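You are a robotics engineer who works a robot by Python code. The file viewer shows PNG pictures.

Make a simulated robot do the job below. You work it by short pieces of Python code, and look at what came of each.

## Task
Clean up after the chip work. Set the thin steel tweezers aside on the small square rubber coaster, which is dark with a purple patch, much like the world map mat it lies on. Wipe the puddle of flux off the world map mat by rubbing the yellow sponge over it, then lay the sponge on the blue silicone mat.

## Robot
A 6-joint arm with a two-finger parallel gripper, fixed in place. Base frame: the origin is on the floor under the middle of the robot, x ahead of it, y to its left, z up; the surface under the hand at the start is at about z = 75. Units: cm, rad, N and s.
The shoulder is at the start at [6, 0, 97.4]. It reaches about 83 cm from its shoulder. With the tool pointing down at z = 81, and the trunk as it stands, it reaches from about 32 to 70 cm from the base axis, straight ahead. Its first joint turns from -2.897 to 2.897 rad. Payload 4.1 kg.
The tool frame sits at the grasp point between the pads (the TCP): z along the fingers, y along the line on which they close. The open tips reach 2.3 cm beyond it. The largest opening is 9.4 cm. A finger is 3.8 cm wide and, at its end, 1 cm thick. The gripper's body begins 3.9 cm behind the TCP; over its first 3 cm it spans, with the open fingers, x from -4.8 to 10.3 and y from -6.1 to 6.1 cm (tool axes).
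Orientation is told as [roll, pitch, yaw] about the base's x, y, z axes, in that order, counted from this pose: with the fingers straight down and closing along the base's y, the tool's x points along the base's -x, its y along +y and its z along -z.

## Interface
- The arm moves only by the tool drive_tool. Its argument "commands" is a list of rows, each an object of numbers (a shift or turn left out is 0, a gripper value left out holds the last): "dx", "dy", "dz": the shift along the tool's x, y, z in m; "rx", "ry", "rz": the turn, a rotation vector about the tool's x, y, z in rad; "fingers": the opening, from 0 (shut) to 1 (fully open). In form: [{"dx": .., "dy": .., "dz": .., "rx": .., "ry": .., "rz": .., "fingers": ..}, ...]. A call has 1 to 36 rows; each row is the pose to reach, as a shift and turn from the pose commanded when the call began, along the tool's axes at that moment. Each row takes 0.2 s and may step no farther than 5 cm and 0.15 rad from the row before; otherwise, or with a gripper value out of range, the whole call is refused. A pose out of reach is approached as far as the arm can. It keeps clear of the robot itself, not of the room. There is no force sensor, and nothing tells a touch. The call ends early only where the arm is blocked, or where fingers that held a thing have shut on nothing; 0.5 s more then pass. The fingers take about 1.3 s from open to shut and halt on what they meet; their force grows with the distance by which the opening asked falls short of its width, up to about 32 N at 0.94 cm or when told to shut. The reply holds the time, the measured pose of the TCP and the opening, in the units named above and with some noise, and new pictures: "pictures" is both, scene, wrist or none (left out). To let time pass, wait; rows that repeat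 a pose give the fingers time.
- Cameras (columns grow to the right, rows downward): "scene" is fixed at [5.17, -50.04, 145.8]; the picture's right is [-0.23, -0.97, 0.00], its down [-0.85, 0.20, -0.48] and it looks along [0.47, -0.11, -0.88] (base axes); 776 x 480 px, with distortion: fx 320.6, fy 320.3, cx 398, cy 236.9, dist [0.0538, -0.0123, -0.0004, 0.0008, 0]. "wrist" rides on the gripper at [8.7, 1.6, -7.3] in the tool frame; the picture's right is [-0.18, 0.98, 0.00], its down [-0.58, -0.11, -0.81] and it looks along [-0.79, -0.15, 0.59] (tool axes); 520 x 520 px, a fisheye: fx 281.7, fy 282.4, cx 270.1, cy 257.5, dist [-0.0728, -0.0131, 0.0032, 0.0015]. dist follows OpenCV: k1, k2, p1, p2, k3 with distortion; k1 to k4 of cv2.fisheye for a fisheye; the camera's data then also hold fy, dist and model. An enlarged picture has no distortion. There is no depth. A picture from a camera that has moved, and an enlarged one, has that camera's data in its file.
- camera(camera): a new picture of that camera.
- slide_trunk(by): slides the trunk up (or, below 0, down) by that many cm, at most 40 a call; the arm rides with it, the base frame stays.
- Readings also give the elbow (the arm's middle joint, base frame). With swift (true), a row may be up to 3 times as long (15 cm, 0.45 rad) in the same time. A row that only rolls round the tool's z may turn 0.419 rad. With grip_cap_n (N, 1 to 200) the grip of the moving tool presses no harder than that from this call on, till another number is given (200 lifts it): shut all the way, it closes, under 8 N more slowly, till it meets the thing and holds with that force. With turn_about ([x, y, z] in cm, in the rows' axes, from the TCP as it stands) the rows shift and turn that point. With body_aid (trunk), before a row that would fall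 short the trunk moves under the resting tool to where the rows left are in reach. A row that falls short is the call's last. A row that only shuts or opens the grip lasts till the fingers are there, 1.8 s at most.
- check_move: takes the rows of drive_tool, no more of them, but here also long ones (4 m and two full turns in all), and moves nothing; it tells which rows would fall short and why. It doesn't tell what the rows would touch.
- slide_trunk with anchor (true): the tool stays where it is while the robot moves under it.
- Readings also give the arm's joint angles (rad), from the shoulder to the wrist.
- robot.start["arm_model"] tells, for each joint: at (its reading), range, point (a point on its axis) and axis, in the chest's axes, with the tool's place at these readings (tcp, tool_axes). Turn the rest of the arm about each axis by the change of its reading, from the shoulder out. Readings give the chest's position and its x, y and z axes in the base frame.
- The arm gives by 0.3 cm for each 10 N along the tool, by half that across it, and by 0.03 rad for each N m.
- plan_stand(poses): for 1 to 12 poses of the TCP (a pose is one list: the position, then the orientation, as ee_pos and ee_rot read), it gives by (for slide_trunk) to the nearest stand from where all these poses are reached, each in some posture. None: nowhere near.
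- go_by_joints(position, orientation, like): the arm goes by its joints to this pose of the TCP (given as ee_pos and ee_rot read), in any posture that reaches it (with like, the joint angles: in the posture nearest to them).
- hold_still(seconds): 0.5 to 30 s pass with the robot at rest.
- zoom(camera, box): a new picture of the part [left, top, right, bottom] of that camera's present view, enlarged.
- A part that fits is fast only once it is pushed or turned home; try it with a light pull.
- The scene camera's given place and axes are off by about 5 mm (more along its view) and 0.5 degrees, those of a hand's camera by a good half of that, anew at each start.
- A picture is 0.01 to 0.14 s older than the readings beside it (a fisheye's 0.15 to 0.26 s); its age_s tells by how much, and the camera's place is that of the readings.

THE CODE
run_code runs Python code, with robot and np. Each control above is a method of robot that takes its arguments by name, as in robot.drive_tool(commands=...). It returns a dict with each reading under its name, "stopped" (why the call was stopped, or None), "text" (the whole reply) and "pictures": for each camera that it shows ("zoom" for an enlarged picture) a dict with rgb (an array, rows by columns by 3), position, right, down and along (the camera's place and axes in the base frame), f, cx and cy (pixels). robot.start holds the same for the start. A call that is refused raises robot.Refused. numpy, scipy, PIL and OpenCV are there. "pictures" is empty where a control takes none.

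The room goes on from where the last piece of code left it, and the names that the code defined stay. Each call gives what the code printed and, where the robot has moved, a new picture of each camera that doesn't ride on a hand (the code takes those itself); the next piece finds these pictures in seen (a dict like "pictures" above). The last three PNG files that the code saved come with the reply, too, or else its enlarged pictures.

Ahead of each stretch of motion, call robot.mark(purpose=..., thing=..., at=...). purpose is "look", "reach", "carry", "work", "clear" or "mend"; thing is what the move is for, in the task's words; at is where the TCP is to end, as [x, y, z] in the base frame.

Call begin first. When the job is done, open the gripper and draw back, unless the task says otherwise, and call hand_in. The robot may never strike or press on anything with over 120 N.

Request:
begin()

```text
The code runs in /workdir/runs/start0.
clock: 0.0
ee_pos: [41.27, -14.64, 95.17]
ee_rot: [0.0, 0.001, 0.002]
width: 9.4
joint angles: [0.393, 0.136, 0.0, 2.0, 0.0, 1.005, -0.393]
elbow: [13.11, -2.91, 127.8]
trunk travel left (down, up): [-40.4, 18.6]
chest position: [-0.05, -0.02, 97.3]
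chest axes: [[1.0, 0.0, 0.0], [0.0, 1.0, 0.0], [0.0, 0.0, 1.0]]
at 0 s; pictures: scene
```

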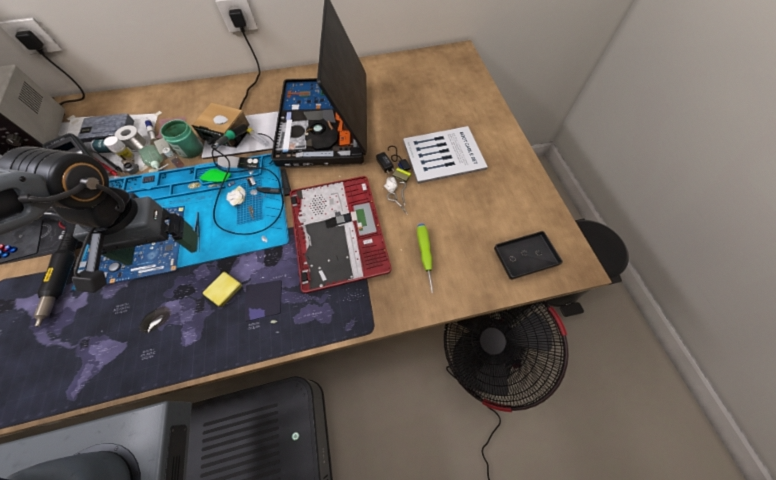

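```python
from PIL import Image
print(robot.start.keys())
print(robot.start['arm_model'])
def save(p,name):
    Image.fromarray(p['rgb']).save(name)
r=robot.zoom(camera='scene',box=[100,150,320,350]); z1=r['pictures']['zoom']; save(z1,'z1.png'); print(r['text']); print({k:v for k,v in z1.items() if k!='rgb'}, z1['rgb'].shape)
r=robot.camera(camera='wrist'); w0=r['pictures']['wrist']; save(w0,'w0.png'); print({k:v for k,v in w0.items() if k!='rgb'})
r=robot.camera(camera='scene'); s0=r['pictures']['scene']; print({k:v for k,v in s0.items() if k!='rgb'})
```

```text
dict_keys(['stopped', 'text', 'clock', 'ee_pos', 'ee_rot', 'width', 'joint angles', 'elbow', 'trunk travel left (down, up)', 'chest position', 'chest axes', 'pictures', 'arm_model'])
{'at': [0.39322, 0.13544, 0.0, 2.00032, -0.00017, 1.00601, -0.39322], 'range': [[-2.86234, 2.86234], [-1.46608, 2.05949], [0.0, 0.0], [0.03491, 2.56563], [-2.86234, 2.86234], [-2.00713, 2.00713], [-3.00197, 3.00197]], 'point': [[6.0, 0.0, -16.08], [6.0, 0.0, 0.01], [7.17, -0.49, 9.29], [13.21, -2.99, 30.45], [23.41, -7.22, 27.74], [41.28, -14.64, 15.48], [41.28, -14.64, 8.48]], 'axis': [[0.0, 0.0, -1.0], [0.3831, 0.9237, 0.0], [0.0, 0.0, 0.0], [0.3831, 0.9237, 0.0], [0.7802, -0.3236, -0.5354], [0.3831, 0.9237, -0.0001], [-0.0001, 0.0, -1.0]], 'slides': [False, False, False, False, False, False, False], 'tcp': [41.28, -14.64, -2.22], 'tool_axes': [[-1.0, -0.0001, 0.0001], [-0.0001, 1.0, 0.0], [-0.0001, 0.0, -1.0]]}
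2.42 times; it has an f, cx and cy of its own
{'position': array([  5.17, -50.04, 145.8 ]), 'right': array([-0.2337, -0.9723,  0.    ]), 'down': array([-0.8515,  0.2046, -0.4827]), 'along': array([ 0.4693, -0.1128, -0.8758]), 'f': 776.3, 'cx': 830.7, 'cy': 209.1, 'age_s': 0.069} (481, 776, 3)
{'position': array([ 32.57, -12.9 , 102.6 ]), 'right': array([1.860e-01, 9.825e-01, 3.000e-04]), 'down': array([ 0.5812, -0.1103,  0.8063]), 'along': array([ 0.7923, -0.1498, -0.5916]), 'f': 281.7, 'cx': 270.1, 'cy': 257.5, 'fy': 282.4, 'dist': array([-0.0728, -0.0131,  0.0032,  0.0015]), 'model': 'fisheye', 'age_s': 0.23}
{'position': array([  5.17, -50.04, 145.8 ]), 'right': array([-0.2337, -0.9723,  0.    ]), 'down': array([-0.8515,  0.2046, -0.4827]), 'along': array([ 0.4693, -0.1128, -0.8758]), 'f': 320.6, 'cx': 398.0, 'cy': 236.9, 'fy': 320.3, 'dist': array([ 0.0538, -0.0123, -0.0004,  0.0008,  0.    ]), 'model': 'radial', 'age_s': 0.069}
at 0 s; pictures: z1.png, w0.png
```

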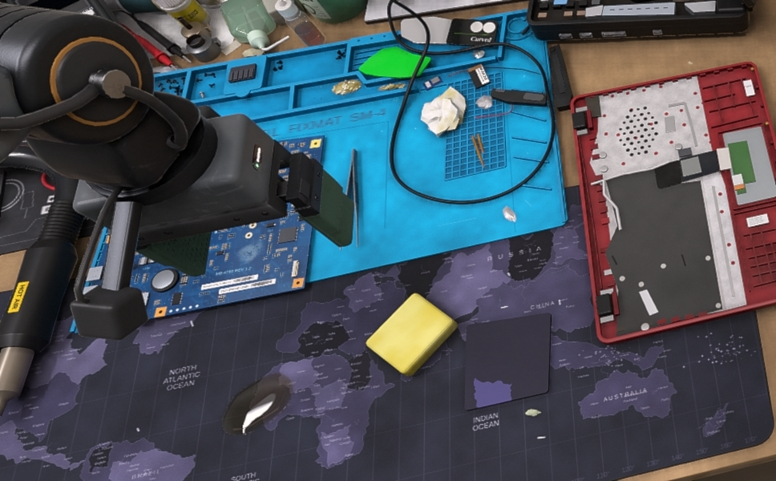

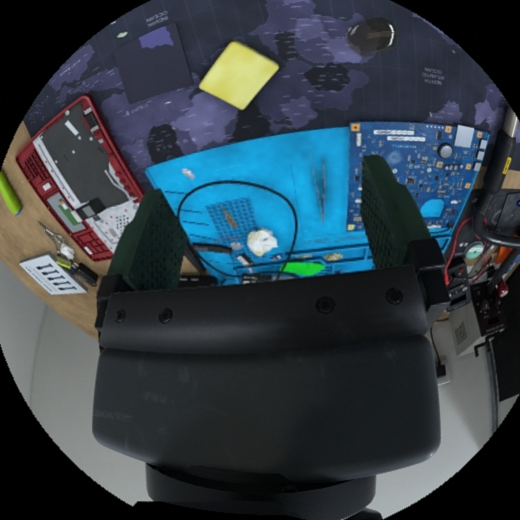

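```python
def zoom(cam,box,name):
    r=robot.zoom(camera=cam,box=box); p=r['pictures']['zoom']; save(p,name); print(name,p['rgb'].shape,{k:v for k,v in p.items() if k!='rgb'}); return p
zt_s=zoom('scene',[165,200,235,265],'zt_s.png')
zt_w=zoom('wrist',[275,145,365,235],'zt_w.png')
zb_w=zoom('wrist',[140,110,380,300],'zb_w.png')
```

```text
zt_s.png (481, 776, 3) {'position': array([  5.17, -50.04, 145.8 ]), 'right': array([-0.2337, -0.9723,  0.    ]), 'down': array([-0.8515,  0.2046, -0.4827]), 'along': array([ 0.4693, -0.1128, -0.8758]), 'f': 2401.0, 'cx': 1844.3, 'cy': 272.5, 'age_s': 0.069}
zt_w.png (520, 520, 3) {'position': array([ 32.57, -12.9 , 102.6 ]), 'right': array([1.860e-01, 9.825e-01, 3.000e-04]), 'down': array([ 0.5812, -0.1103,  0.8063]), 'along': array([ 0.7923, -0.1498, -0.5916]), 'f': 1400.5, 'cx': -19.5, 'cy': 631.4, 'age_s': 0.23}
zb_w.png (520, 520, 3) {'position': array([ 32.57, -12.9 , 102.6 ]), 'right': array([1.860e-01, 9.825e-01, 3.000e-04]), 'down': array([ 0.5812, -0.1103,  0.8063]), 'along': array([ 0.7923, -0.1498, -0.5916]), 'f': 486.1, 'cx': 286.5, 'cy': 381.2, 'age_s': 0.23}
at 0 s; pictures: zt_s.png, zt_w.png, zb_w.png
```

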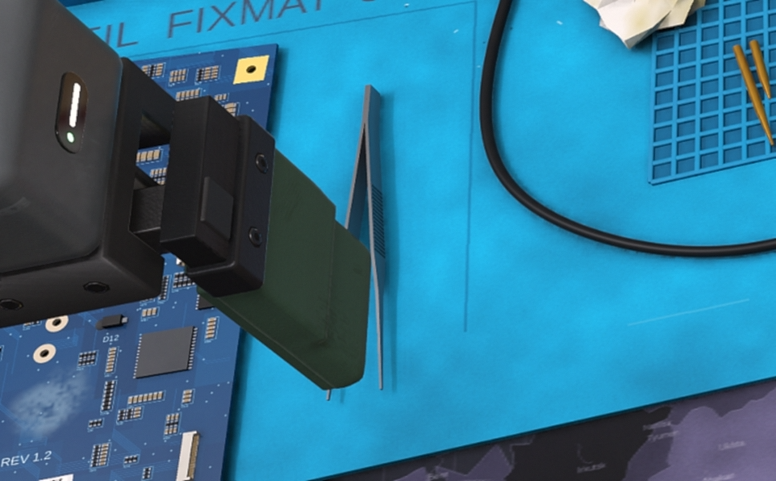

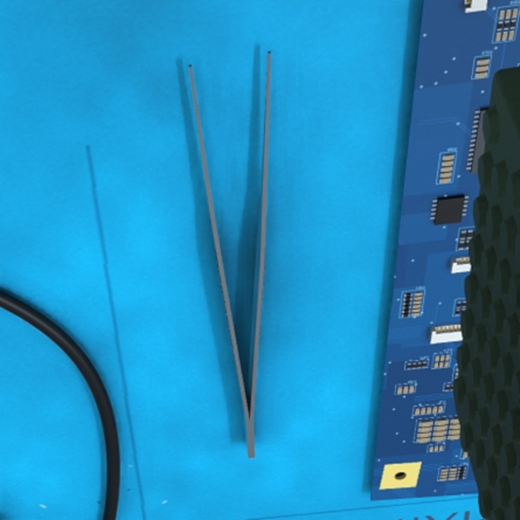

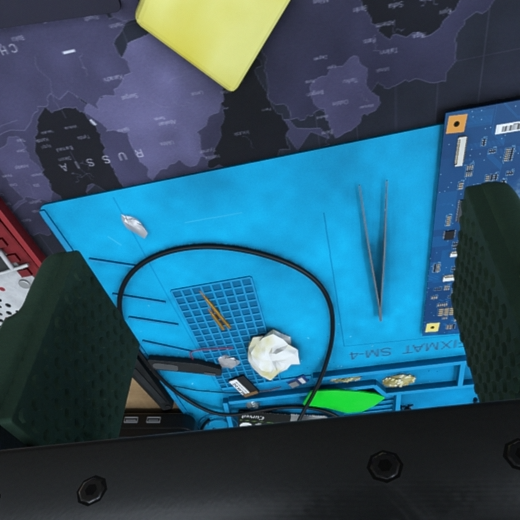

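```python
zs_s=zoom('scene',[190,260,300,330],'zs_s.png')
zs_w=zoom('wrist',[190,25,290,125],'zs_w.png')
zc_w=zoom('wrist',[100,10,210,120],'zc_w.png')
```

```text
zs_s.png (481, 776, 3) {'position': array([  5.17, -50.04, 145.8 ]), 'right': array([-0.2337, -0.9723,  0.    ]), 'down': array([-0.8515,  0.2046, -0.4827]), 'along': array([ 0.4693, -0.1128, -0.8758]), 'f': 2212.1, 'cx': 1427.7, 'cy': -157.0, 'age_s': 0.069}
zs_w.png (520, 520, 3) {'position': array([ 32.57, -12.9 , 102.6 ]), 'right': array([1.860e-01, 9.825e-01, 3.000e-04]), 'down': array([ 0.5812, -0.1103,  0.8063]), 'along': array([ 0.7923, -0.1498, -0.5916]), 'f': 675.6, 'cx': 375.1, 'cy': 870.2, 'age_s': 0.23}
zc_w.png (520, 520, 3) {'position': array([ 32.57, -12.9 , 102.6 ]), 'right': array([1.860e-01, 9.825e-01, 3.000e-04]), 'down': array([ 0.5812, -0.1103,  0.8063]), 'along': array([ 0.7923, -0.1498, -0.5916]), 'f': 273.4, 'cx': 586.1, 'cy': 586.1, 'age_s': 0.23}
at 0 s; pictures: zs_s.png, zs_w.png, zc_w.png
```

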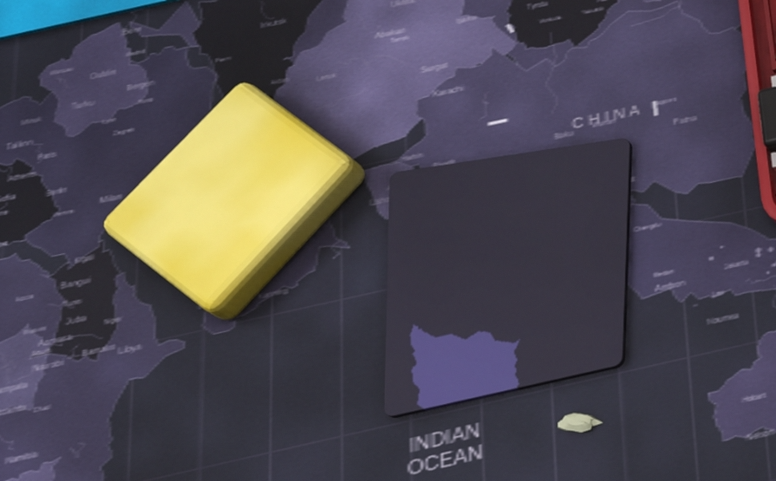

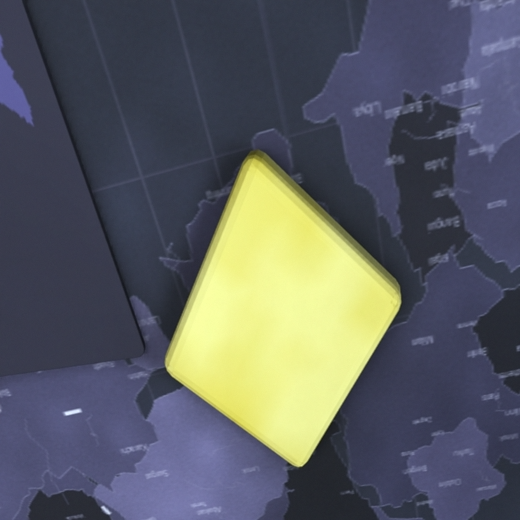

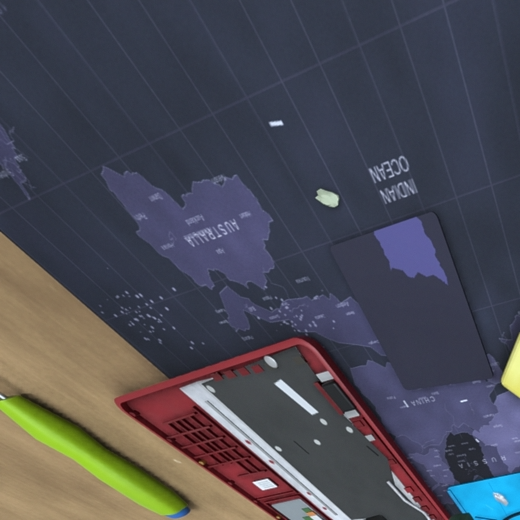

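```python
zp_s=zoom('scene',[105,285,210,355],'zp_s.png')
zp_w=zoom('wrist',[325,0,415,90],'zp_w.png')
```

```text
zp_s.png (481, 776, 3) {'position': array([  5.17, -50.04, 145.8 ]), 'right': array([-0.2337, -0.9723,  0.    ]), 'down': array([-0.8515,  0.2046, -0.4827]), 'along': array([ 0.4693, -0.1128, -0.8758]), 'f': 2230.0, 'cx': 2015.0, 'cy': -324.6, 'age_s': 0.069}
zp_w.png (520, 520, 3) {'position': array([ 32.57, -12.9 , 102.6 ]), 'right': array([1.860e-01, 9.825e-01, 3.000e-04]), 'down': array([ 0.5812, -0.1103,  0.8063]), 'along': array([ 0.7923, -0.1498, -0.5916]), 'f': 272.3, 'cx': -64.2, 'cy': 583.8, 'age_s': 0.23}
at 0 s; pictures: zp_s.png, zp_w.png
```

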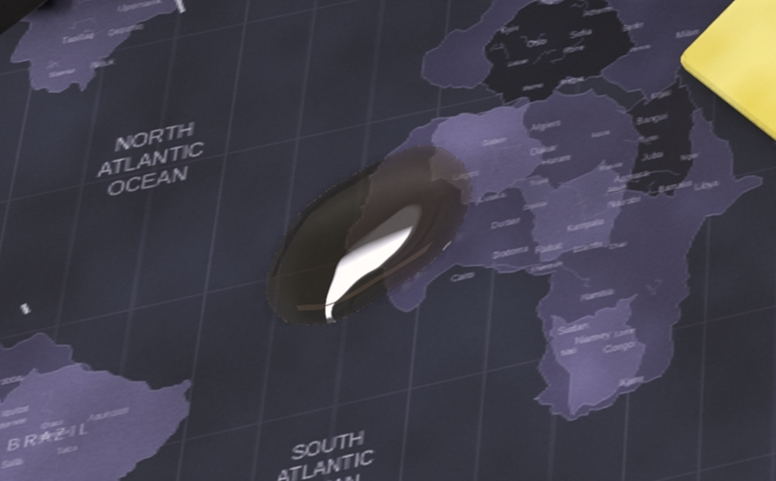

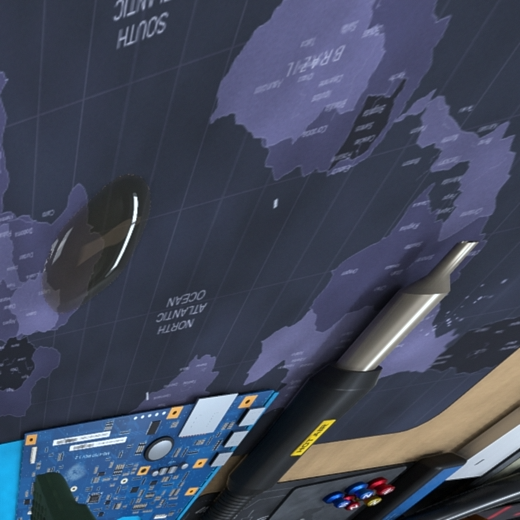

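```python
import cv2
def ray(p,uv):
    u,v=uv
    if 'dist' in p:
        K=np.array([[p['f'],0,p['cx']],[0,p['fy'],p['cy']],[0,0,1]])
        a=np.array([[[u,v]]],float)
        if p['model']=='fisheye': x,y=cv2.fisheye.undistortPoints(a,K,np.array(p['dist']))[0,0]
        else: x,y=cv2.undistortPoints(a,K,np.array(p['dist']))[0,0]
    else: x,y=(u-p['cx'])/p['f'],(v-p['cy'])/p['f']
    d=x*p['right']+y*p['down']+p['along']
    return np.array(p['position']),d/np.linalg.norm(d)
def onz(p,uv,z):
    o,d=ray(p,uv); return o+d*(z-o[2])/d[2]
def tri(*obs):
    A=np.zeros((3,3));b=np.zeros(3); rs=[ray(*o) for o in obs]
    for o,d in rs:
        M=np.eye(3)-np.outer(d,d);A+=M;b+=M@o
    X=np.linalg.solve(A,b)
    return X.round(2),[round(float(np.linalg.norm(np.cross(X-o,d))),2) for o,d in rs]
def proj(p,X):
    X=np.asarray(X,float); d=X-p['position']
    x=d@p['right'];y=d@p['down'];z=d@p['along']
    if 'dist' in p and p['model']=='fisheye':
        r=np.hypot(x,y);th=np.arctan2(r,z);k=p['dist']
        td=th*(1+k[0]*th**2+k[1]*th**4+k[2]*th**6+k[3]*th**8)
        return np.stack([p['f']*td*x/r+p['cx'],p['fy']*td*y/r+p['cy']],-1)
    x=x/z;y=y/z
    if 'dist' in p:
        k1,k2,p1,p2,k3=p['dist'];r2=x*x+y*y;s=1+k1*r2+k2*r2**2+k3*r2**3
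        x,y=x*s+2*p1*x*y+p2*(r2+2*x*x),y*s+p1*(r2+2*y*y)+2*p2*x*y
    return np.stack([p['f']*x+p['cx'],p.get('fy',p['f'])*y+p['cy']],-1)
def ortho(p,z,x0,x1,y0,y1,s=20,grid=5):
    xs=x1-(np.arange(int((x1-x0)*s))+.5)/s; ys=y1-(np.arange(int((y1-y0)*s))+.5)/s
    X,Y=np.meshgrid(xs,ys,indexing='ij')
    uv=proj(p,np.stack([X,Y,np.full_like(X,z)],-1)).astype(np.float32)
    im=cv2.remap(np.ascontiguousarray(p['rgb']),uv[...,0],uv[...,1],cv2.INTER_CUBIC)
    if grid:
        ov=im.copy()
        for x in np.arange(np.ceil(x0/grid)*grid,x1,grid):
            r=int((x1-x)*s);cv2.line(ov,(0,r),(im.shape[1],r),(255,255,255),1);cv2.putText(im,'%g'%x,(2,r-2),0,.4,(255,80,80),1);cv2.putText(ov,'%g'%x,(2,r-2),0,.4,(255,80,80),1)
        for y in np.arange(np.ceil(y0/grid)*grid,y1,grid):
            c=int((y1-y)*s);cv2.line(ov,(c,0),(c,im.shape[0]),(255,255,255),1);cv2.putText(im,'%g'%y,(c+2,10),0,.4,(255,80,80),1);cv2.putText(ov,'%g'%y,(c+2,10),0,.4,(255,80,80),1)
        im=cv2.addWeighted(im,.7,ov,.3,0)
    return im
print('tip R',tri((zt_s,(381,388)),(zt_w,(190.5,66))))
print('tip L',tri((zt_s,(328,399)),(zt_w,(269.5,52))))
print('heel top',tri((zt_s,(368,86)),(zt_w,(251,457))))
print('pcb hole',tri((zt_s,(251,69)),(zt_w,(401,475))))
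print('line end',tri((zt_s,(466,331)),(zt_w,(88,146))))
print('white speck',tri((zs_s,(497,122)),(zs_w,(72,412))))
print('grid cross',tri((zs_s,(342,300)),(zs_w,(142,177))))
print('libya tip',tri((zs_s,(186,345)),(zs_w,(303,108))))
print('coaster corner',tri((zs_s,(391,173)),(zs_w,(144,354))))
print('sponge far',tri((zs_s,(243,85)),(zs_w,(299,465))))
print('sponge left',tri((zs_s,(106,223)),(zs_w,(398,304))))
print('sponge near',tri((zs_s,(212,306)),(zs_w,(254,163))))
print('sponge right',tri((zs_s,(347,161)),(zs_w,(172,368))))
print('speck',tri((zp_s,(26,308)),(zp_w,(276,203))))
a=ortho(s0,75.3,22,62,-35,15,s=18);b=ortho(w0,75.3,22,62,-35,15,s=18)
Image.fromarray(a).save('a.png');Image.fromarray(b).save('b.png')
```

```text
tip R (array([ 49.95, -11.65,  75.33]), [0.03, 0.03])
tip L (array([ 49.93, -10.  ,  75.33]), [0.03, 0.03])
heel top (array([ 61.96, -10.81,  75.7 ]), [0.0, 0.0])
pcb hole (array([63.94, -6.58, 75.33]), [0.02, 0.02])
line end (array([ 51.77, -14.05,  74.9 ]), [0.04, 0.04])
white speck (array([ 40.24, -25.56,  74.59]), [0.07, 0.07])
grid cross (array([ 35.11, -20.32,  74.43]), [0.09, 0.09])
libya tip (array([ 34.72, -15.32,  74.4 ]), [0.05, 0.05])
coaster corner (array([ 39.05, -22.1 ,  74.86]), [0.06, 0.06])
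sponge far (array([ 42.95, -17.69,  75.98]), [0.08, 0.08])
sponge left (array([ 39.03, -13.36,  75.87]), [0.11, 0.11])
sponge near (array([ 35.31, -16.79,  75.79]), [0.08, 0.08])
sponge right (array([ 39.37, -21.05,  75.81]), [0.05, 0.05])
speck (array([36.1 ,  7.59, 73.99]), [0.01, 0.01])
at 0 s; pictures: a.png, b.png
```

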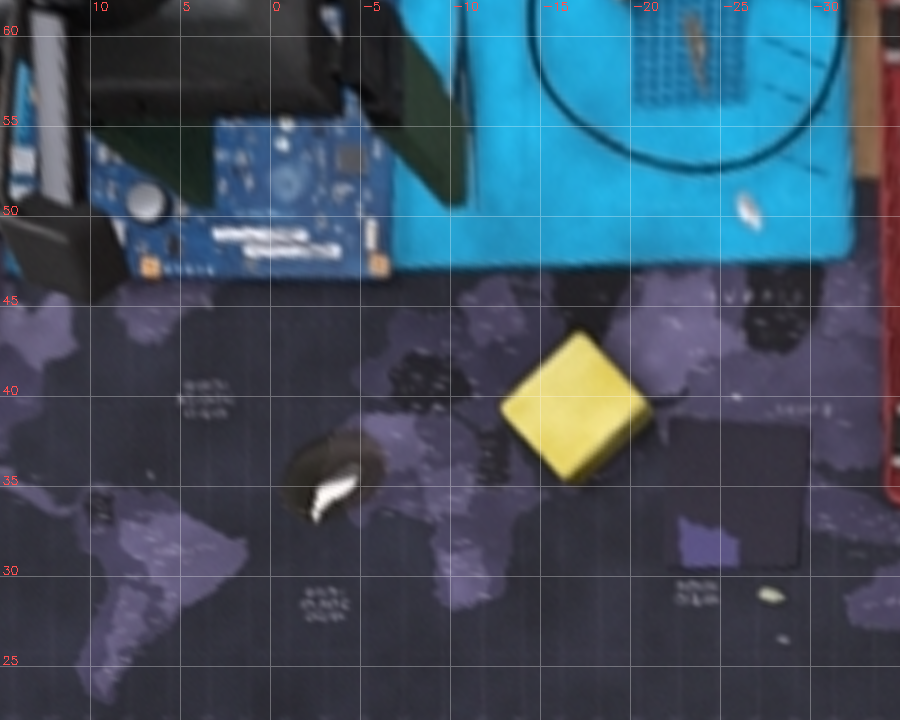

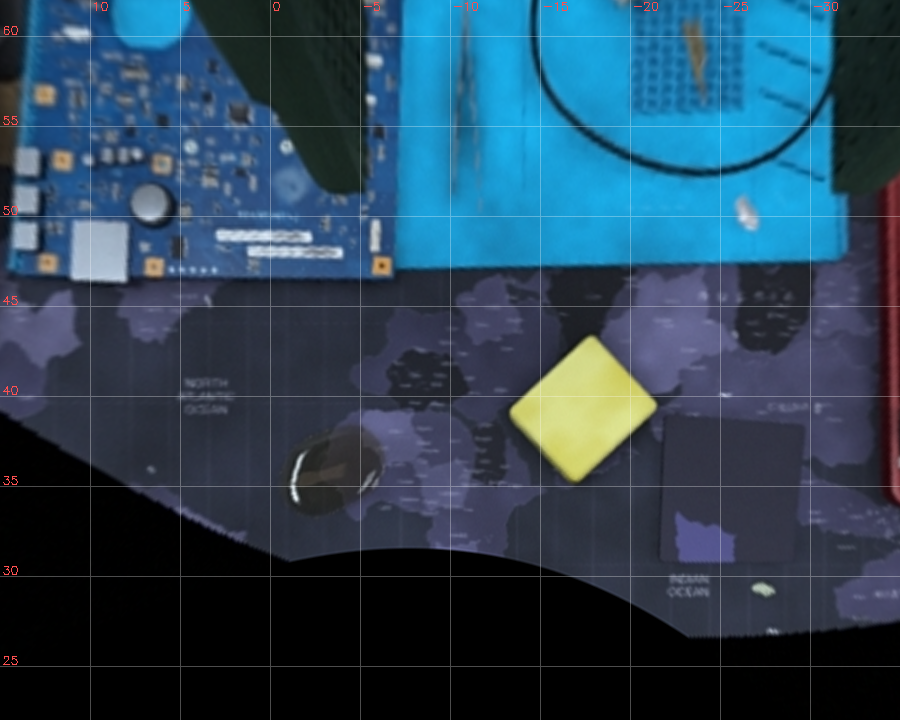

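```python
from scipy.spatial.transform import Rotation as Rot
R0=np.diag([-1.,1,-1])
def Rm(yaw,pitch=0,roll=0): return Rot.from_euler('xyz',[roll,pitch,yaw]).as_matrix()@R0
cmd={'p':np.array([41.27,-14.64,95.17]),'yaw':0.0,'f':1.0}
def rows_for(poses,c=None):
    c=c or cmd; R=Rm(c['yaw']); rows=[]
    for p,yaw,f in poses:
        d=R.T@(np.array(p)-c['p'])/100; rv=Rot.from_matrix(R.T@Rm(yaw)).as_rotvec()
        row=dict(dx=float(d[0]),dy=float(d[1]),dz=float(d[2]),rx=float(rv[0]),ry=float(rv[1]),rz=float(rv[2]))
        if f is not None: row['fingers']=float(f)
        rows.append(row)
    return rows
log=[]
def drive(poses,**kw):
    r=robot.drive_tool(commands=rows_for(poses),**kw)
    cmd['p']=np.array(poses[-1][0],float);cmd['yaw']=poses[-1][1]
    for p in poses:
        if p[2] is not None: cmd['f']=p[2]
    print('cmd',cmd['p'].round(2),round(cmd['yaw'],3),'| got',r['ee_pos'],r['ee_rot'],'w',r['width'],'stopped',r['stopped'],'t',r['clock'],'chest',r['chest position'])
    if r['stopped']: print(r['text'])
    log.append(r); return r
def ease(n):
    t=np.arange(1,n+1)/n; return t*t*(3-2*t)
def bez(P,t):
    P=[np.array(p,float) for p in P]
    while len(P)>1: P=[(1-t)*a+t*b for a,b in zip(P,P[1:])]
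    return P[0]
test=[((57.5,-10.8,84),0,None),((57.5,-10.8,77.3),0,None),((57.5,-10.8,84),0,None),((35,-25.7,84),-.8,None),((35,-25.7,77.3),-.8,None),((39.2,-17.2,83),-.82,None),((39.2,-17.2,77.3),-.82,None),((35.8,-3.3,80),-.82,None),((35.8,-3.3,77.3),-.82,None),((33.5,1,77.3),-.82,None),((32.5,-3,77.3),-.82,None),((31,0,77.3),-.82,None),((53,-11,80),-.4,None)]
print(robot.check_move(commands=rows_for(test))['text'])
zf1=zoom('wrist',[340,135,440,235],'zf1.png')
zf2=zoom('wrist',[105,170,205,270],'zf2.png')
for s in (1,-1):
    for x in (-1.9,0,1.9):
        X=cmd['p']+Rm(0)@np.array([x,4.7*s,2.3]); print(s,x,proj(zf1 if s==1 else zf2,X).round(0))
```

```text
would fall short: row 12 (row 12: joint 3 at its end (1 is at the shoulder); short by 0.6 cm and 0.0 rad; another posture of the arm reaches the last pose; with body_aid the robot looks for a place from which the rows are in reach)
zf1.png (520, 520, 3) {'position': array([ 32.57, -12.9 , 102.6 ]), 'right': array([1.860e-01, 9.825e-01, 3.000e-04]), 'down': array([ 0.5812, -0.1103,  0.8063]), 'along': array([ 0.7923, -0.1498, -0.5916]), 'f': 947.8, 'cx': -242.4, 'cy': 572.8, 'age_s': 0.23}
zf2.png (520, 520, 3) {'position': array([ 32.57, -12.9 , 102.6 ]), 'right': array([1.860e-01, 9.825e-01, 3.000e-04]), 'down': array([ 0.5812, -0.1103,  0.8063]), 'along': array([ 0.7923, -0.1498, -0.5916]), 'f': 1059.0, 'cx': 770.3, 'cy': 435.7, 'age_s': 0.23}
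1 -1.9 [ 95. 434.]
1 0 [109. 331.]
1 1.9 [127. 199.]
-1 -1.9 [465. 367.]
-1 0 [404. 274.]
-1 1.9 [327. 157.]
at 0 s; pictures: scene, zf1.png, zf2.png
```

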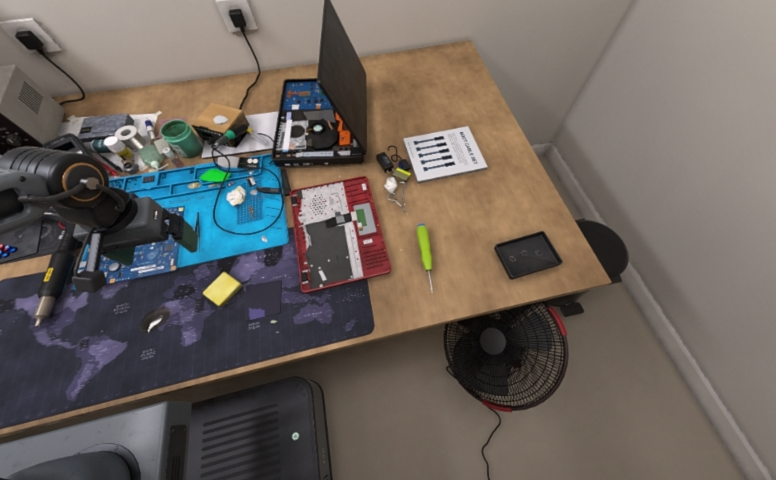

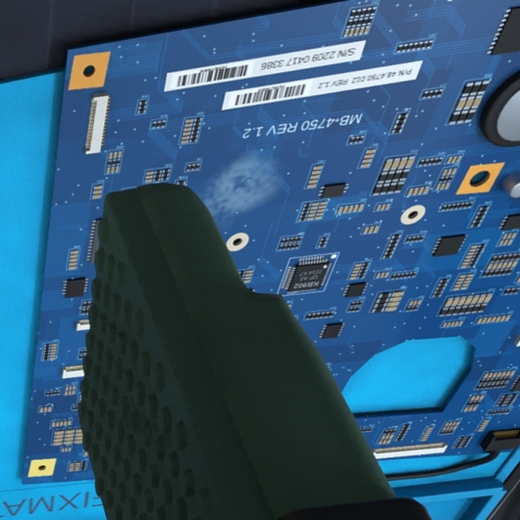

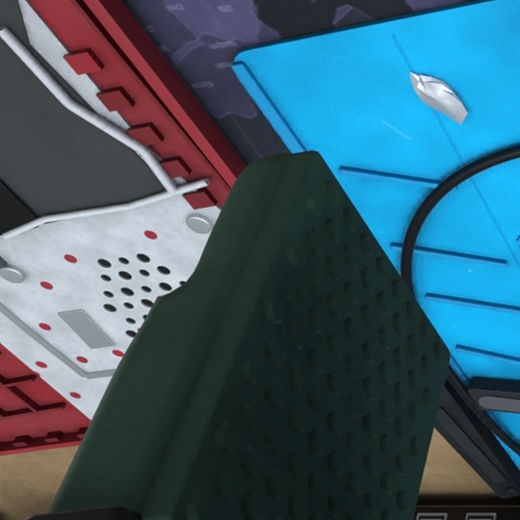

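```python
# extra still pictures from the start pose for later stereo
W0=[w0,zt_w,zb_w,zs_w,zc_w,zp_w,zf1,zf2]
def zq(cam,box): return robot.zoom(camera=cam,box=box)['pictures']['zoom']
for b in ([270,30,370,130],[170,80,270,180],[190,180,290,280],[120,60,210,150],[350,60,440,150]): W0.append(zq('wrist',b))
robot.mark(purpose='reach',thing='thin steel tweezers',at=[57.5,-10.8,77.5])
p0=cmd['p'].copy(); p1=np.array([57.5,-10.8,82.0])
ts=ease(10)
poses=[(bez([p0,[56,-11.2,92],p1],t),0.0,1-(1-0.36)*min(1,(i+1)/8)) for i,t in enumerate(ts)]
r=drive(poses)
w1=robot.camera(camera='wrist')['pictures']['wrist'];save(w1,'w1.png')
print(proj(w1,[[50,-10.8,75.3],[62,-10.8,75.7]]))
```

```text
cmd [ 57.5 -10.8  82. ] 0.0 | got [57.53, -10.77, 81.85] [0.003, -0.001, 0.002] w 3.36 stopped None t 2.5 chest [-0.04, -0.02, 97.3]
[[237.32666766  35.61216435]
 [279.51582553 210.46528697]]
at 2 s; pictures: scene, w1.png
```

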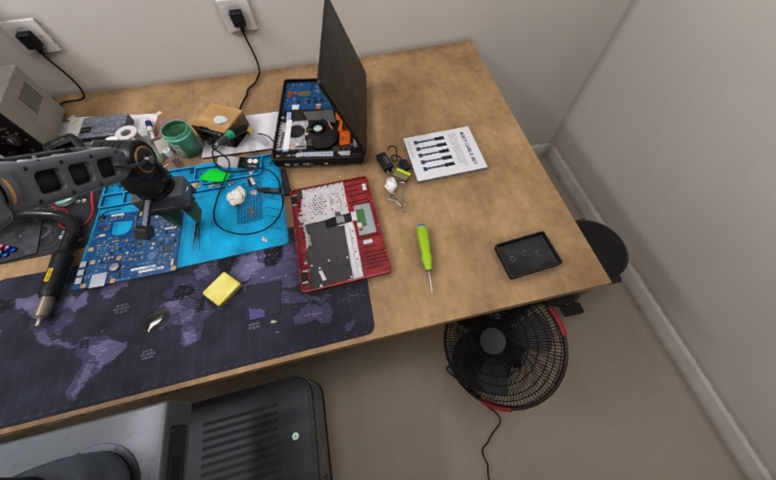

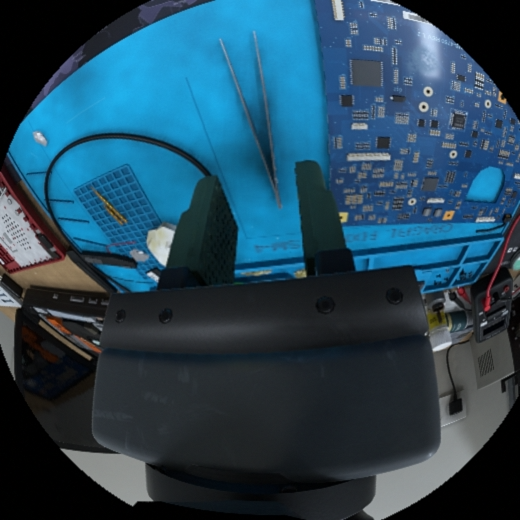

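```python
a1=zoom('wrist',[175,20,295,140],'a1.png')
a2=zoom('wrist',[225,115,355,245],'a2.png')
a3=zoom('scene',[160,195,230,265],'a3.png')
```

```text
a1.png (520, 520, 3) {'position': array([48.9 , -9.08, 89.34]), 'right': array([0.1818, 0.9833, 0.0042]), 'down': array([ 0.5828, -0.1112,  0.805 ]), 'along': array([ 0.792 , -0.1439, -0.5933]), 'f': 551.2, 'cx': 377.3, 'cy': 768.1, 'age_s': 0.224}
a2.png (520, 520, 3) {'position': array([48.9 , -9.08, 89.34]), 'right': array([0.1818, 0.9833, 0.0042]), 'down': array([ 0.5828, -0.1112,  0.805 ]), 'along': array([ 0.792 , -0.1439, -0.5933]), 'f': 947.8, 'cx': 178.1, 'cy': 562.1, 'age_s': 0.224}
a3.png (481, 776, 3) {'position': array([  5.17, -50.04, 145.8 ]), 'right': array([-0.2337, -0.9723,  0.    ]), 'down': array([-0.8515,  0.2046, -0.4827]), 'along': array([ 0.4693, -0.1128, -0.8758]), 'f': 2230.0, 'cx': 1773.4, 'cy': 287.4, 'age_s': 0.097}
at 2 s; pictures: a1.png, a2.png, a3.png
```

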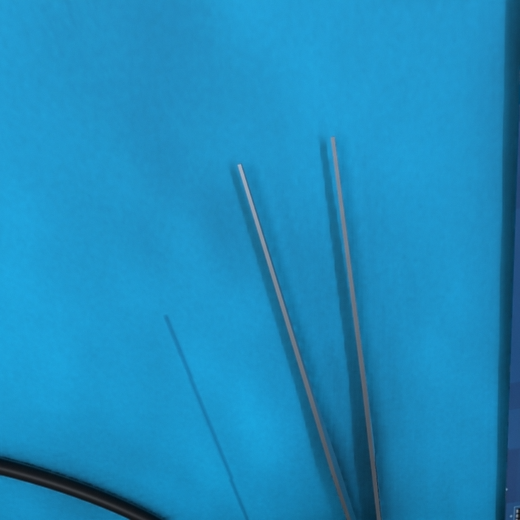

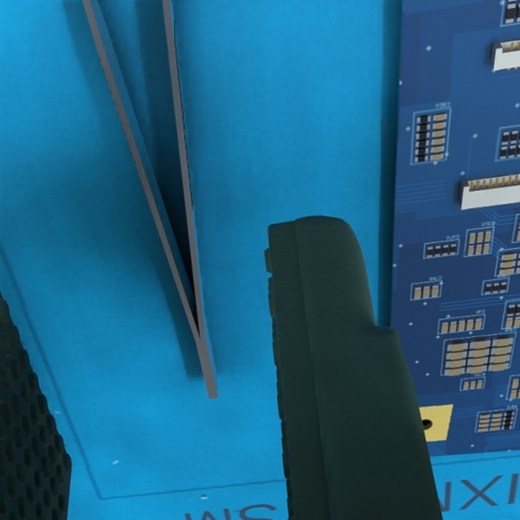

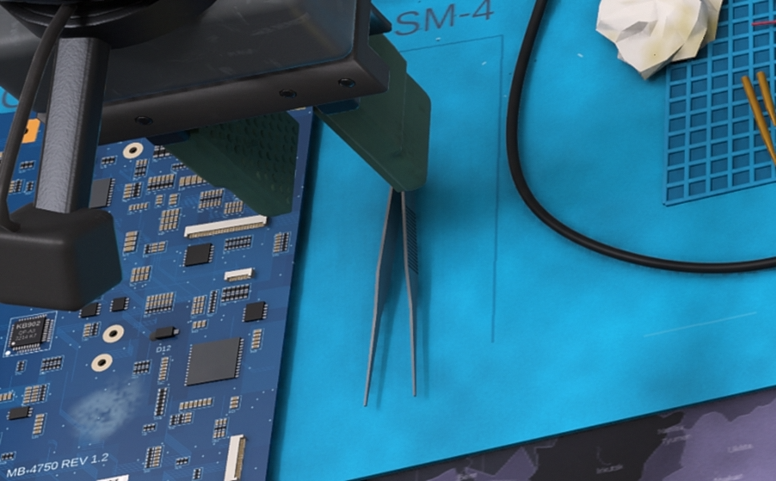

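```python
print('tip R',tri((a1,(239.5,164.5)),(zt_w,(190.5,66))), tri((a1,(239.5,164.5)),(a3,(415,395))))
print('tip L',tri((a1,(333,138.5)),(zt_w,(269.5,52))), tri((a1,(333,138.5)),(a3,(365.5,405))))
print('heel',tri((a2,(213,398)),(zt_w,(251,457))), tri((a2,(213,398)),(zt_s,(368,86))))
print('line end',tri((a1,(166,316)),(zt_w,(88,146))), tri((a1,(166,316)),(a3,(493,342))))
print('hole',tri((a2,(426,423)),(zt_w,(401,475))), tri((a2,(426,423)),(zt_s,(251,69))))
print('speck',tri((a2,(115,462)),(zt_w,(164,502))), tri((a2,(115,462)),(a3,(484,63))))
W1=[w1,a1,a2]
for b in ([310,30,430,150],[330,110,450,230],[60,130,180,250],[400,90,500,190]): W1.append(zq('wrist',b))
S=[a3,zs_s,zp_s]
for b in ([90,225,190,290],[200,175,300,240],[180,230,280,295],[100,260,200,325],[160,300,260,365],[230,285,330,350],[60,300,160,365]): S.append(zq('scene',b))
print(log[-1]['joint angles'],log[-1]['ee_pos'])
for k in range(4):
    q=robot.camera(camera='wrist'); print(q['pictures']['wrist']['position'],q['pictures']['wrist']['along'],q.get('ee_pos'))
```

```text
tip R (array([ 49.93, -11.63,  75.39]), [0.02, 0.02]) (array([ 49.94, -11.64,  75.25]), [0.0, 0.0])
tip L (array([49.94, -9.98, 75.37]), [0.02, 0.02]) (array([49.94, -9.97, 75.25]), [0.0, 0.0])
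heel (array([ 62.19, -10.78,  75.44]), [0.04, 0.04]) (array([ 62.05, -10.74,  75.56]), [0.02, 0.02])
line end (array([ 51.71, -14.02,  75.02]), [0.04, 0.04]) (array([ 51.72, -14.04,  74.87]), [0.01, 0.01])
hole (array([63.4 , -6.64, 75.73]), [0.06, 0.06]) (array([64.1 , -6.46, 75.09]), [0.05, 0.05])
speck (array([ 64.4 , -13.35,  74.76]), [0.04, 0.04]) (array([ 64.29, -13.3 ,  74.87]), [0.05, 0.05])
[0.208, 0.756, 0.0, 1.485, 0.005, 0.906, -0.211] [57.53, -10.77, 81.85]
[48.9  -9.08 89.34] [ 0.792  -0.1439 -0.5933] None
[48.9  -9.08 89.34] [ 0.792  -0.1439 -0.5933] None
[48.9  -9.08 89.34] [ 0.792  -0.1439 -0.5933] None
[48.9  -9.08 89.34] [ 0.792  -0.1439 -0.5933] None
at 2 s; pictures: 036_zoom.png, 037_zoom.png, 038_zoom.png
```

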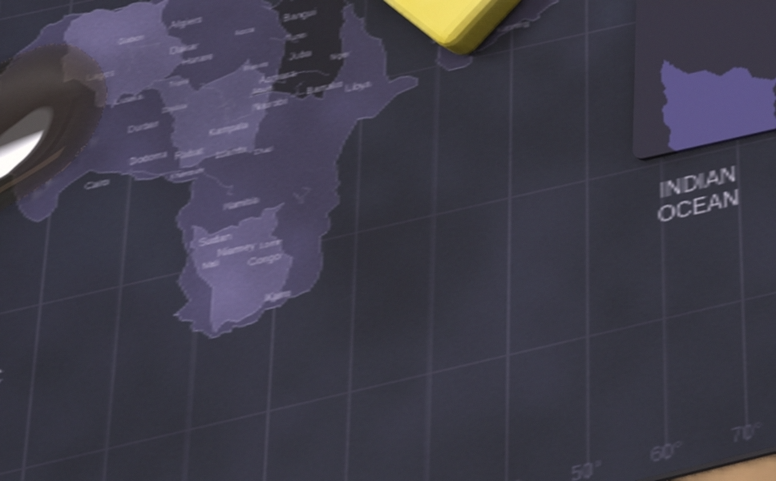

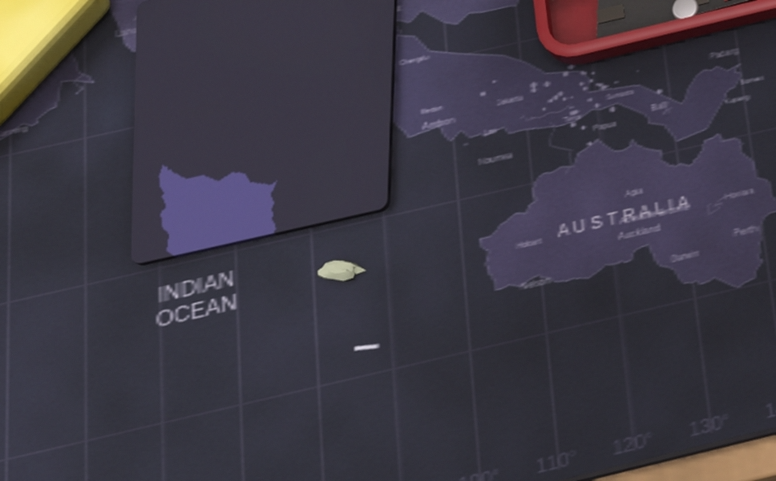

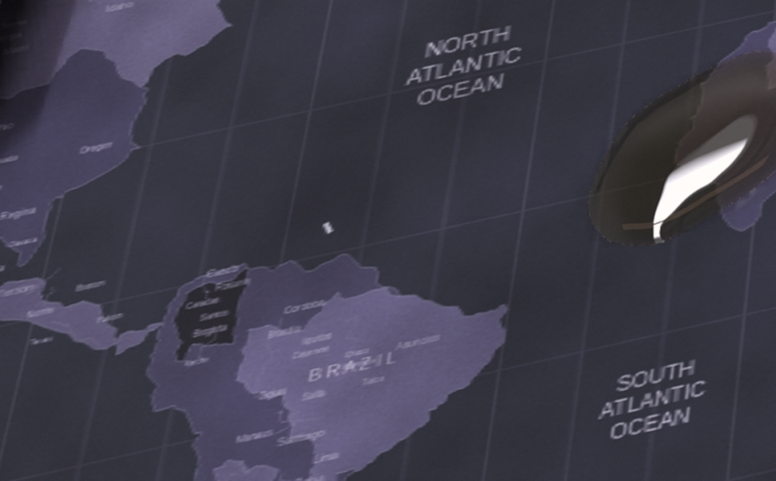

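```python
def toolcam(p,shift=(0,0,0)):
    q=dict(p); R=Rot.from_euler('xyz',[0,0.001,0.002]).as_matrix()@R0
    q['position']=R.T@(w0['position']-np.array([41.27,-14.64,95.17]))+np.array(shift)
    for k in ('right','down','along'): q[k]=R.T@w0[k]
    return q
print(toolcam(w0)['position'], (Rot.from_euler('xyz',log[0]['ee_rot']).as_matrix()@R0).T@(w1['position']-np.array(log[0]['ee_pos'])))
def crop(p,c,h,name,s=6):
    im=Image.fromarray(p['rgb']).crop((c[0]-h,c[1]-h,c[0]+h,c[1]+h)).resize((2*h*s,2*h*s),Image.BICUBIC)
    a=(np.clip(np.array(im)/255.,0,1)**0.6*255).astype(np.uint8); Image.fromarray(a).save(name)
print(tri((toolcam(zf1,(0,-4.7,0)),(107,194)),(toolcam(a2,(0,-1.68,0)),(270,224))))
print('step',tri((toolcam(zf1,(0,-4.7,0)),(279,295)),(toolcam(a2,(0,-1.68,0)),(396,328))))
a4=zoom('wrist',[170,155,270,255],'a4.png')
crop(zf1,(150,220),60,'c1.png',4);crop(a2,(310,250),60,'c2.png',4)
```

```text
[ 8.70392825  1.75739651 -7.42129978] [ 8.61910843  1.72974476 -7.49346735]
(array([ 1.73, -0.11,  2.71]), [0.01, 0.01])
step (array([1.74, 1.1 , 0.52]), [0.0, 0.0])
a4.png (520, 520, 3) {'position': array([48.9 , -9.08, 89.34]), 'right': array([0.1818, 0.9833, 0.0042]), 'down': array([ 0.5828, -0.1112,  0.805 ]), 'along': array([ 0.792 , -0.1439, -0.5933]), 'f': 1303.8, 'cx': 520.5, 'cy': 531.6, 'age_s': 0.224}
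at 2 s; pictures: a4.png, c1.png, c2.png
```

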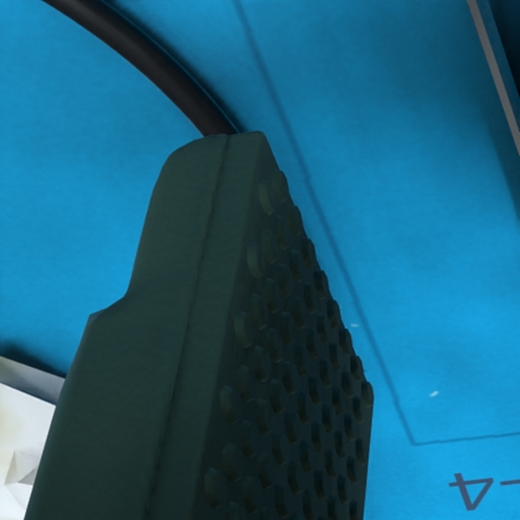

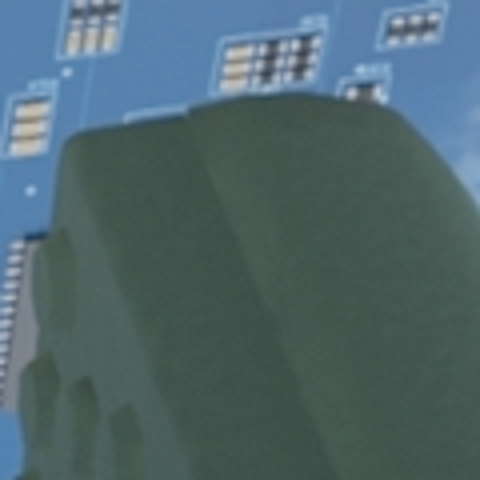

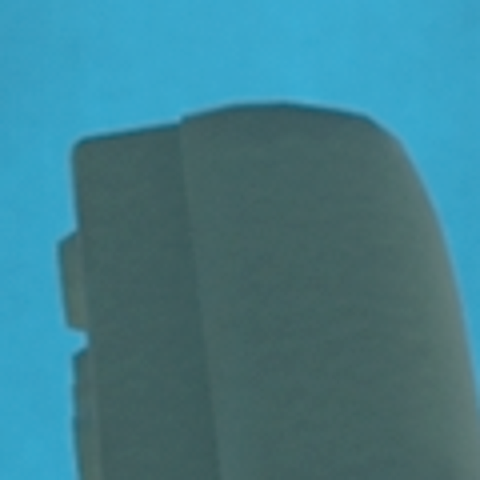

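```python
from scipy.optimize import least_squares
def res(v):
    x,y0,z,e=v; out=[]
    for p,uv,s,w in ((zf1,(106,193.5),1,9.4),(zf2,(318,152),-1,9.4),(a2,(268.5,225),1,3.38),(a4,(262,132),-1,3.38)):
        out+=list(proj(toolcam(p),[x,y0+s*(w/2+e),z])-uv)
    return out
s=least_squares(res,[1.9,0,2.3,0]);print(s.x,np.round(s.fun,1))
print('far corner',tri((toolcam(zf2,(0,4.7,0)),(449,356)),(toolcam(a4,(0,1.69,0)),(373,392))))
```

```text
[ 1.75203336 -0.22153287  2.6682006   0.08481879] [-0.3  0.  -0.4 -0.6  0.4  0.5  0.2  0.1]
far corner (array([-1.76, -0.24,  2.5 ]), [0.05, 0.05])
at 2 s; pictures: none, as the robot has not moved
```

```python
p0=cmd['p'].copy(); p1=np.array([57.9,-10.6,77.8])
robot.mark(purpose='reach',thing='thin steel tweezers',at=p1.tolist())
poses=[(bez([p0,[57.9,-10.6,80],p1],t),0.0,0.36) for t in ease(5)]
poses+=[(p1,0.0,0.0)]
r=drive(poses,grip_cap_n=10)
w2=robot.camera(camera='wrist')['pictures']['wrist'];save(w2,'w2.png')
b1=zoom('wrist',[170,60,350,240],'b1.png')
b2=zoom('scene',[160,195,230,265],'b2.png')
```

```text
cmd [ 57.9 -10.6  77.8] 0.0 | got [57.84, -10.68, 77.76] [0.003, -0.001, 0.0] w 0.12 stopped None t 6.1 chest [-0.05, -0.02, 97.3]
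b1.png (520, 520, 3) {'position': array([49.14, -8.89, 85.23]), 'right': array([0.183 , 0.9831, 0.0019]), 'down': array([ 0.5833, -0.1101,  0.8047]), 'along': array([ 0.7914, -0.1461, -0.5937]), 'f': 569.6, 'cx': 291.9, 'cy': 555.2, 'age_s': 0.225}
b2.png (481, 776, 3) {'position': array([  5.17, -50.04, 145.8 ]), 'right': array([-0.2337, -0.9723,  0.    ]), 'down': array([-0.8515,  0.2046, -0.4827]), 'along': array([ 0.4693, -0.1128, -0.8758]), 'f': 2230.0, 'cx': 1773.4, 'cy': 287.4, 'age_s': 0.098}
at 6 s; pictures: scene, w2.png, b1.png, b2.png
```

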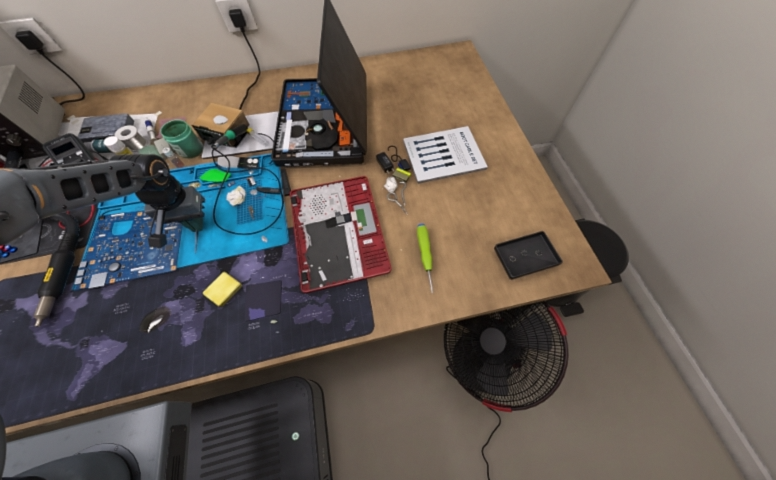

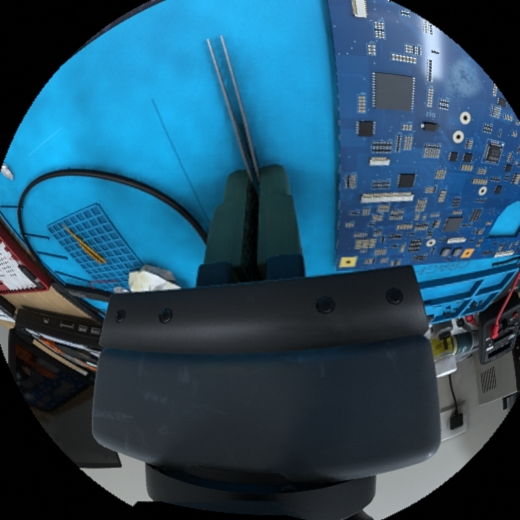

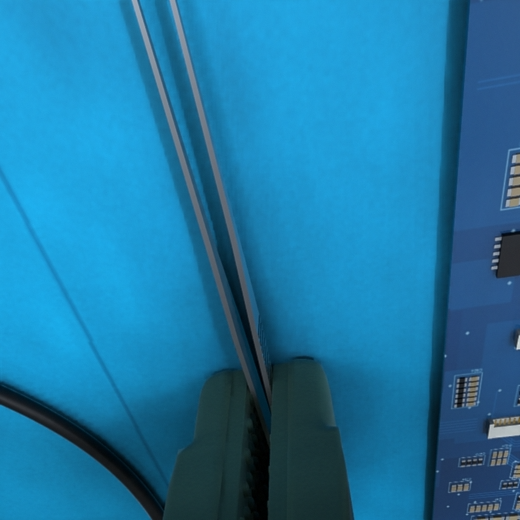

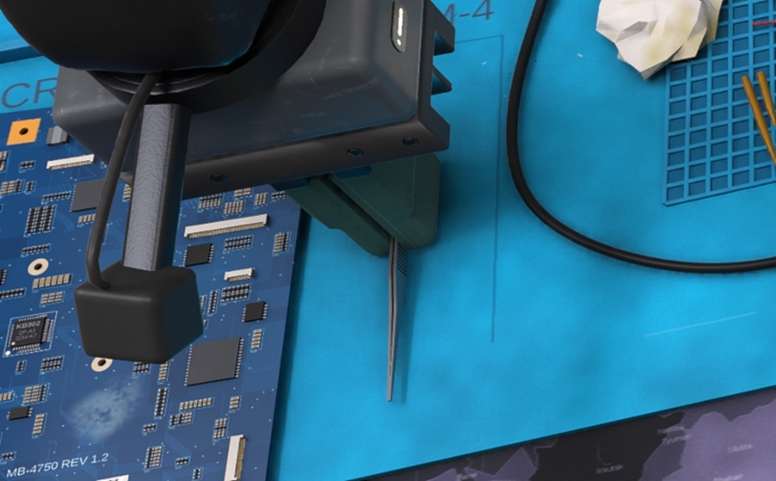

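```python
cs=np.array([onz(zs_s,uv,74.85) for uv in [(390,172),(631,138),(621,363),(385,416)]]);print(cs.round(2),cs.mean(0))
cw=np.array([onz(zc_w,uv,74.85) for uv in [(494,376),(404,391),(331,245),(434,211)]]);print(cw.round(2),cw.mean(0))
cc=(cs.mean(0)+cw.mean(0))/2+[0,0.2,0]
yaw=-0.82; u=np.array([np.cos(yaw),np.sin(yaw),0])
tgt=cc+1.3*u; tgt[2]=77.7; print(tgt)
robot.mark(purpose='carry',thing='thin steel tweezers',at=tgt.round(2).tolist())
p0=cmd['p'].copy(); p1=np.array([tgt[0],tgt[1],81.0])
ts=ease(16)
sm=lambda t:float(np.clip(t,0,1)**2*(3-2*np.clip(t,0,1)))
poses=[(bez([p0,p0+[0,0,10],p1+[0,0,6],p1],t),yaw*sm((t-0.05)/0.9),0.0) for t in ts]
r=drive(poses)
w3=robot.camera(camera='wrist')['pictures']['wrist'];save(w3,'w3.png')
c1=zoom('wrist',[140,50,380,290],'c1.png')
c2=zoom('scene',[190,250,310,335],'c2.png')
```

```text
[[ 39.03 -22.06  74.85]
 [ 38.37 -30.07  74.85]
 [ 30.58 -29.25  74.85]
 [ 30.61 -21.79  74.85]] [ 34.64993651 -25.79107346  74.85      ]
[[ 39.05 -21.97  74.85]
 [ 38.6  -30.15  74.85]
 [ 30.72 -29.03  74.85]
 [ 30.8  -21.81  74.85]] [ 34.79315577 -25.74038866  74.85      ]
[ 35.60843371 -26.51622064  77.7       ]
cmd [ 35.61 -26.52  81.  ] -0.82 | got [35.63, -26.56, 80.92] [0.004, 0.003, -0.819] w 0.15 stopped None t 9.6 chest [-0.05, -0.02, 97.3]
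c1.png (520, 520, 3) {'position': array([ 31.03, -19.01,  88.43]), 'right': array([0.8442, 0.536 , 0.0039]), 'down': array([ 0.3156, -0.5028,  0.8048]), 'along': array([ 0.4333, -0.6782, -0.5935]), 'f': 401.2, 'cx': 288.2, 'cy': 463.7, 'age_s': 0.217}
c2.png (481, 776, 3) {'position': array([  5.17, -50.04, 145.8 ]), 'right': array([-0.2337, -0.9723,  0.    ]), 'down': array([-0.8515,  0.2046, -0.4827]), 'along': array([ 0.4693, -0.1128, -0.8758]), 'f': 1825.0, 'cx': 1217.8, 'cy': -73.9, 'age_s': 0.123}
at 10 s; pictures: scene, w3.png, c1.png, c2.png
```

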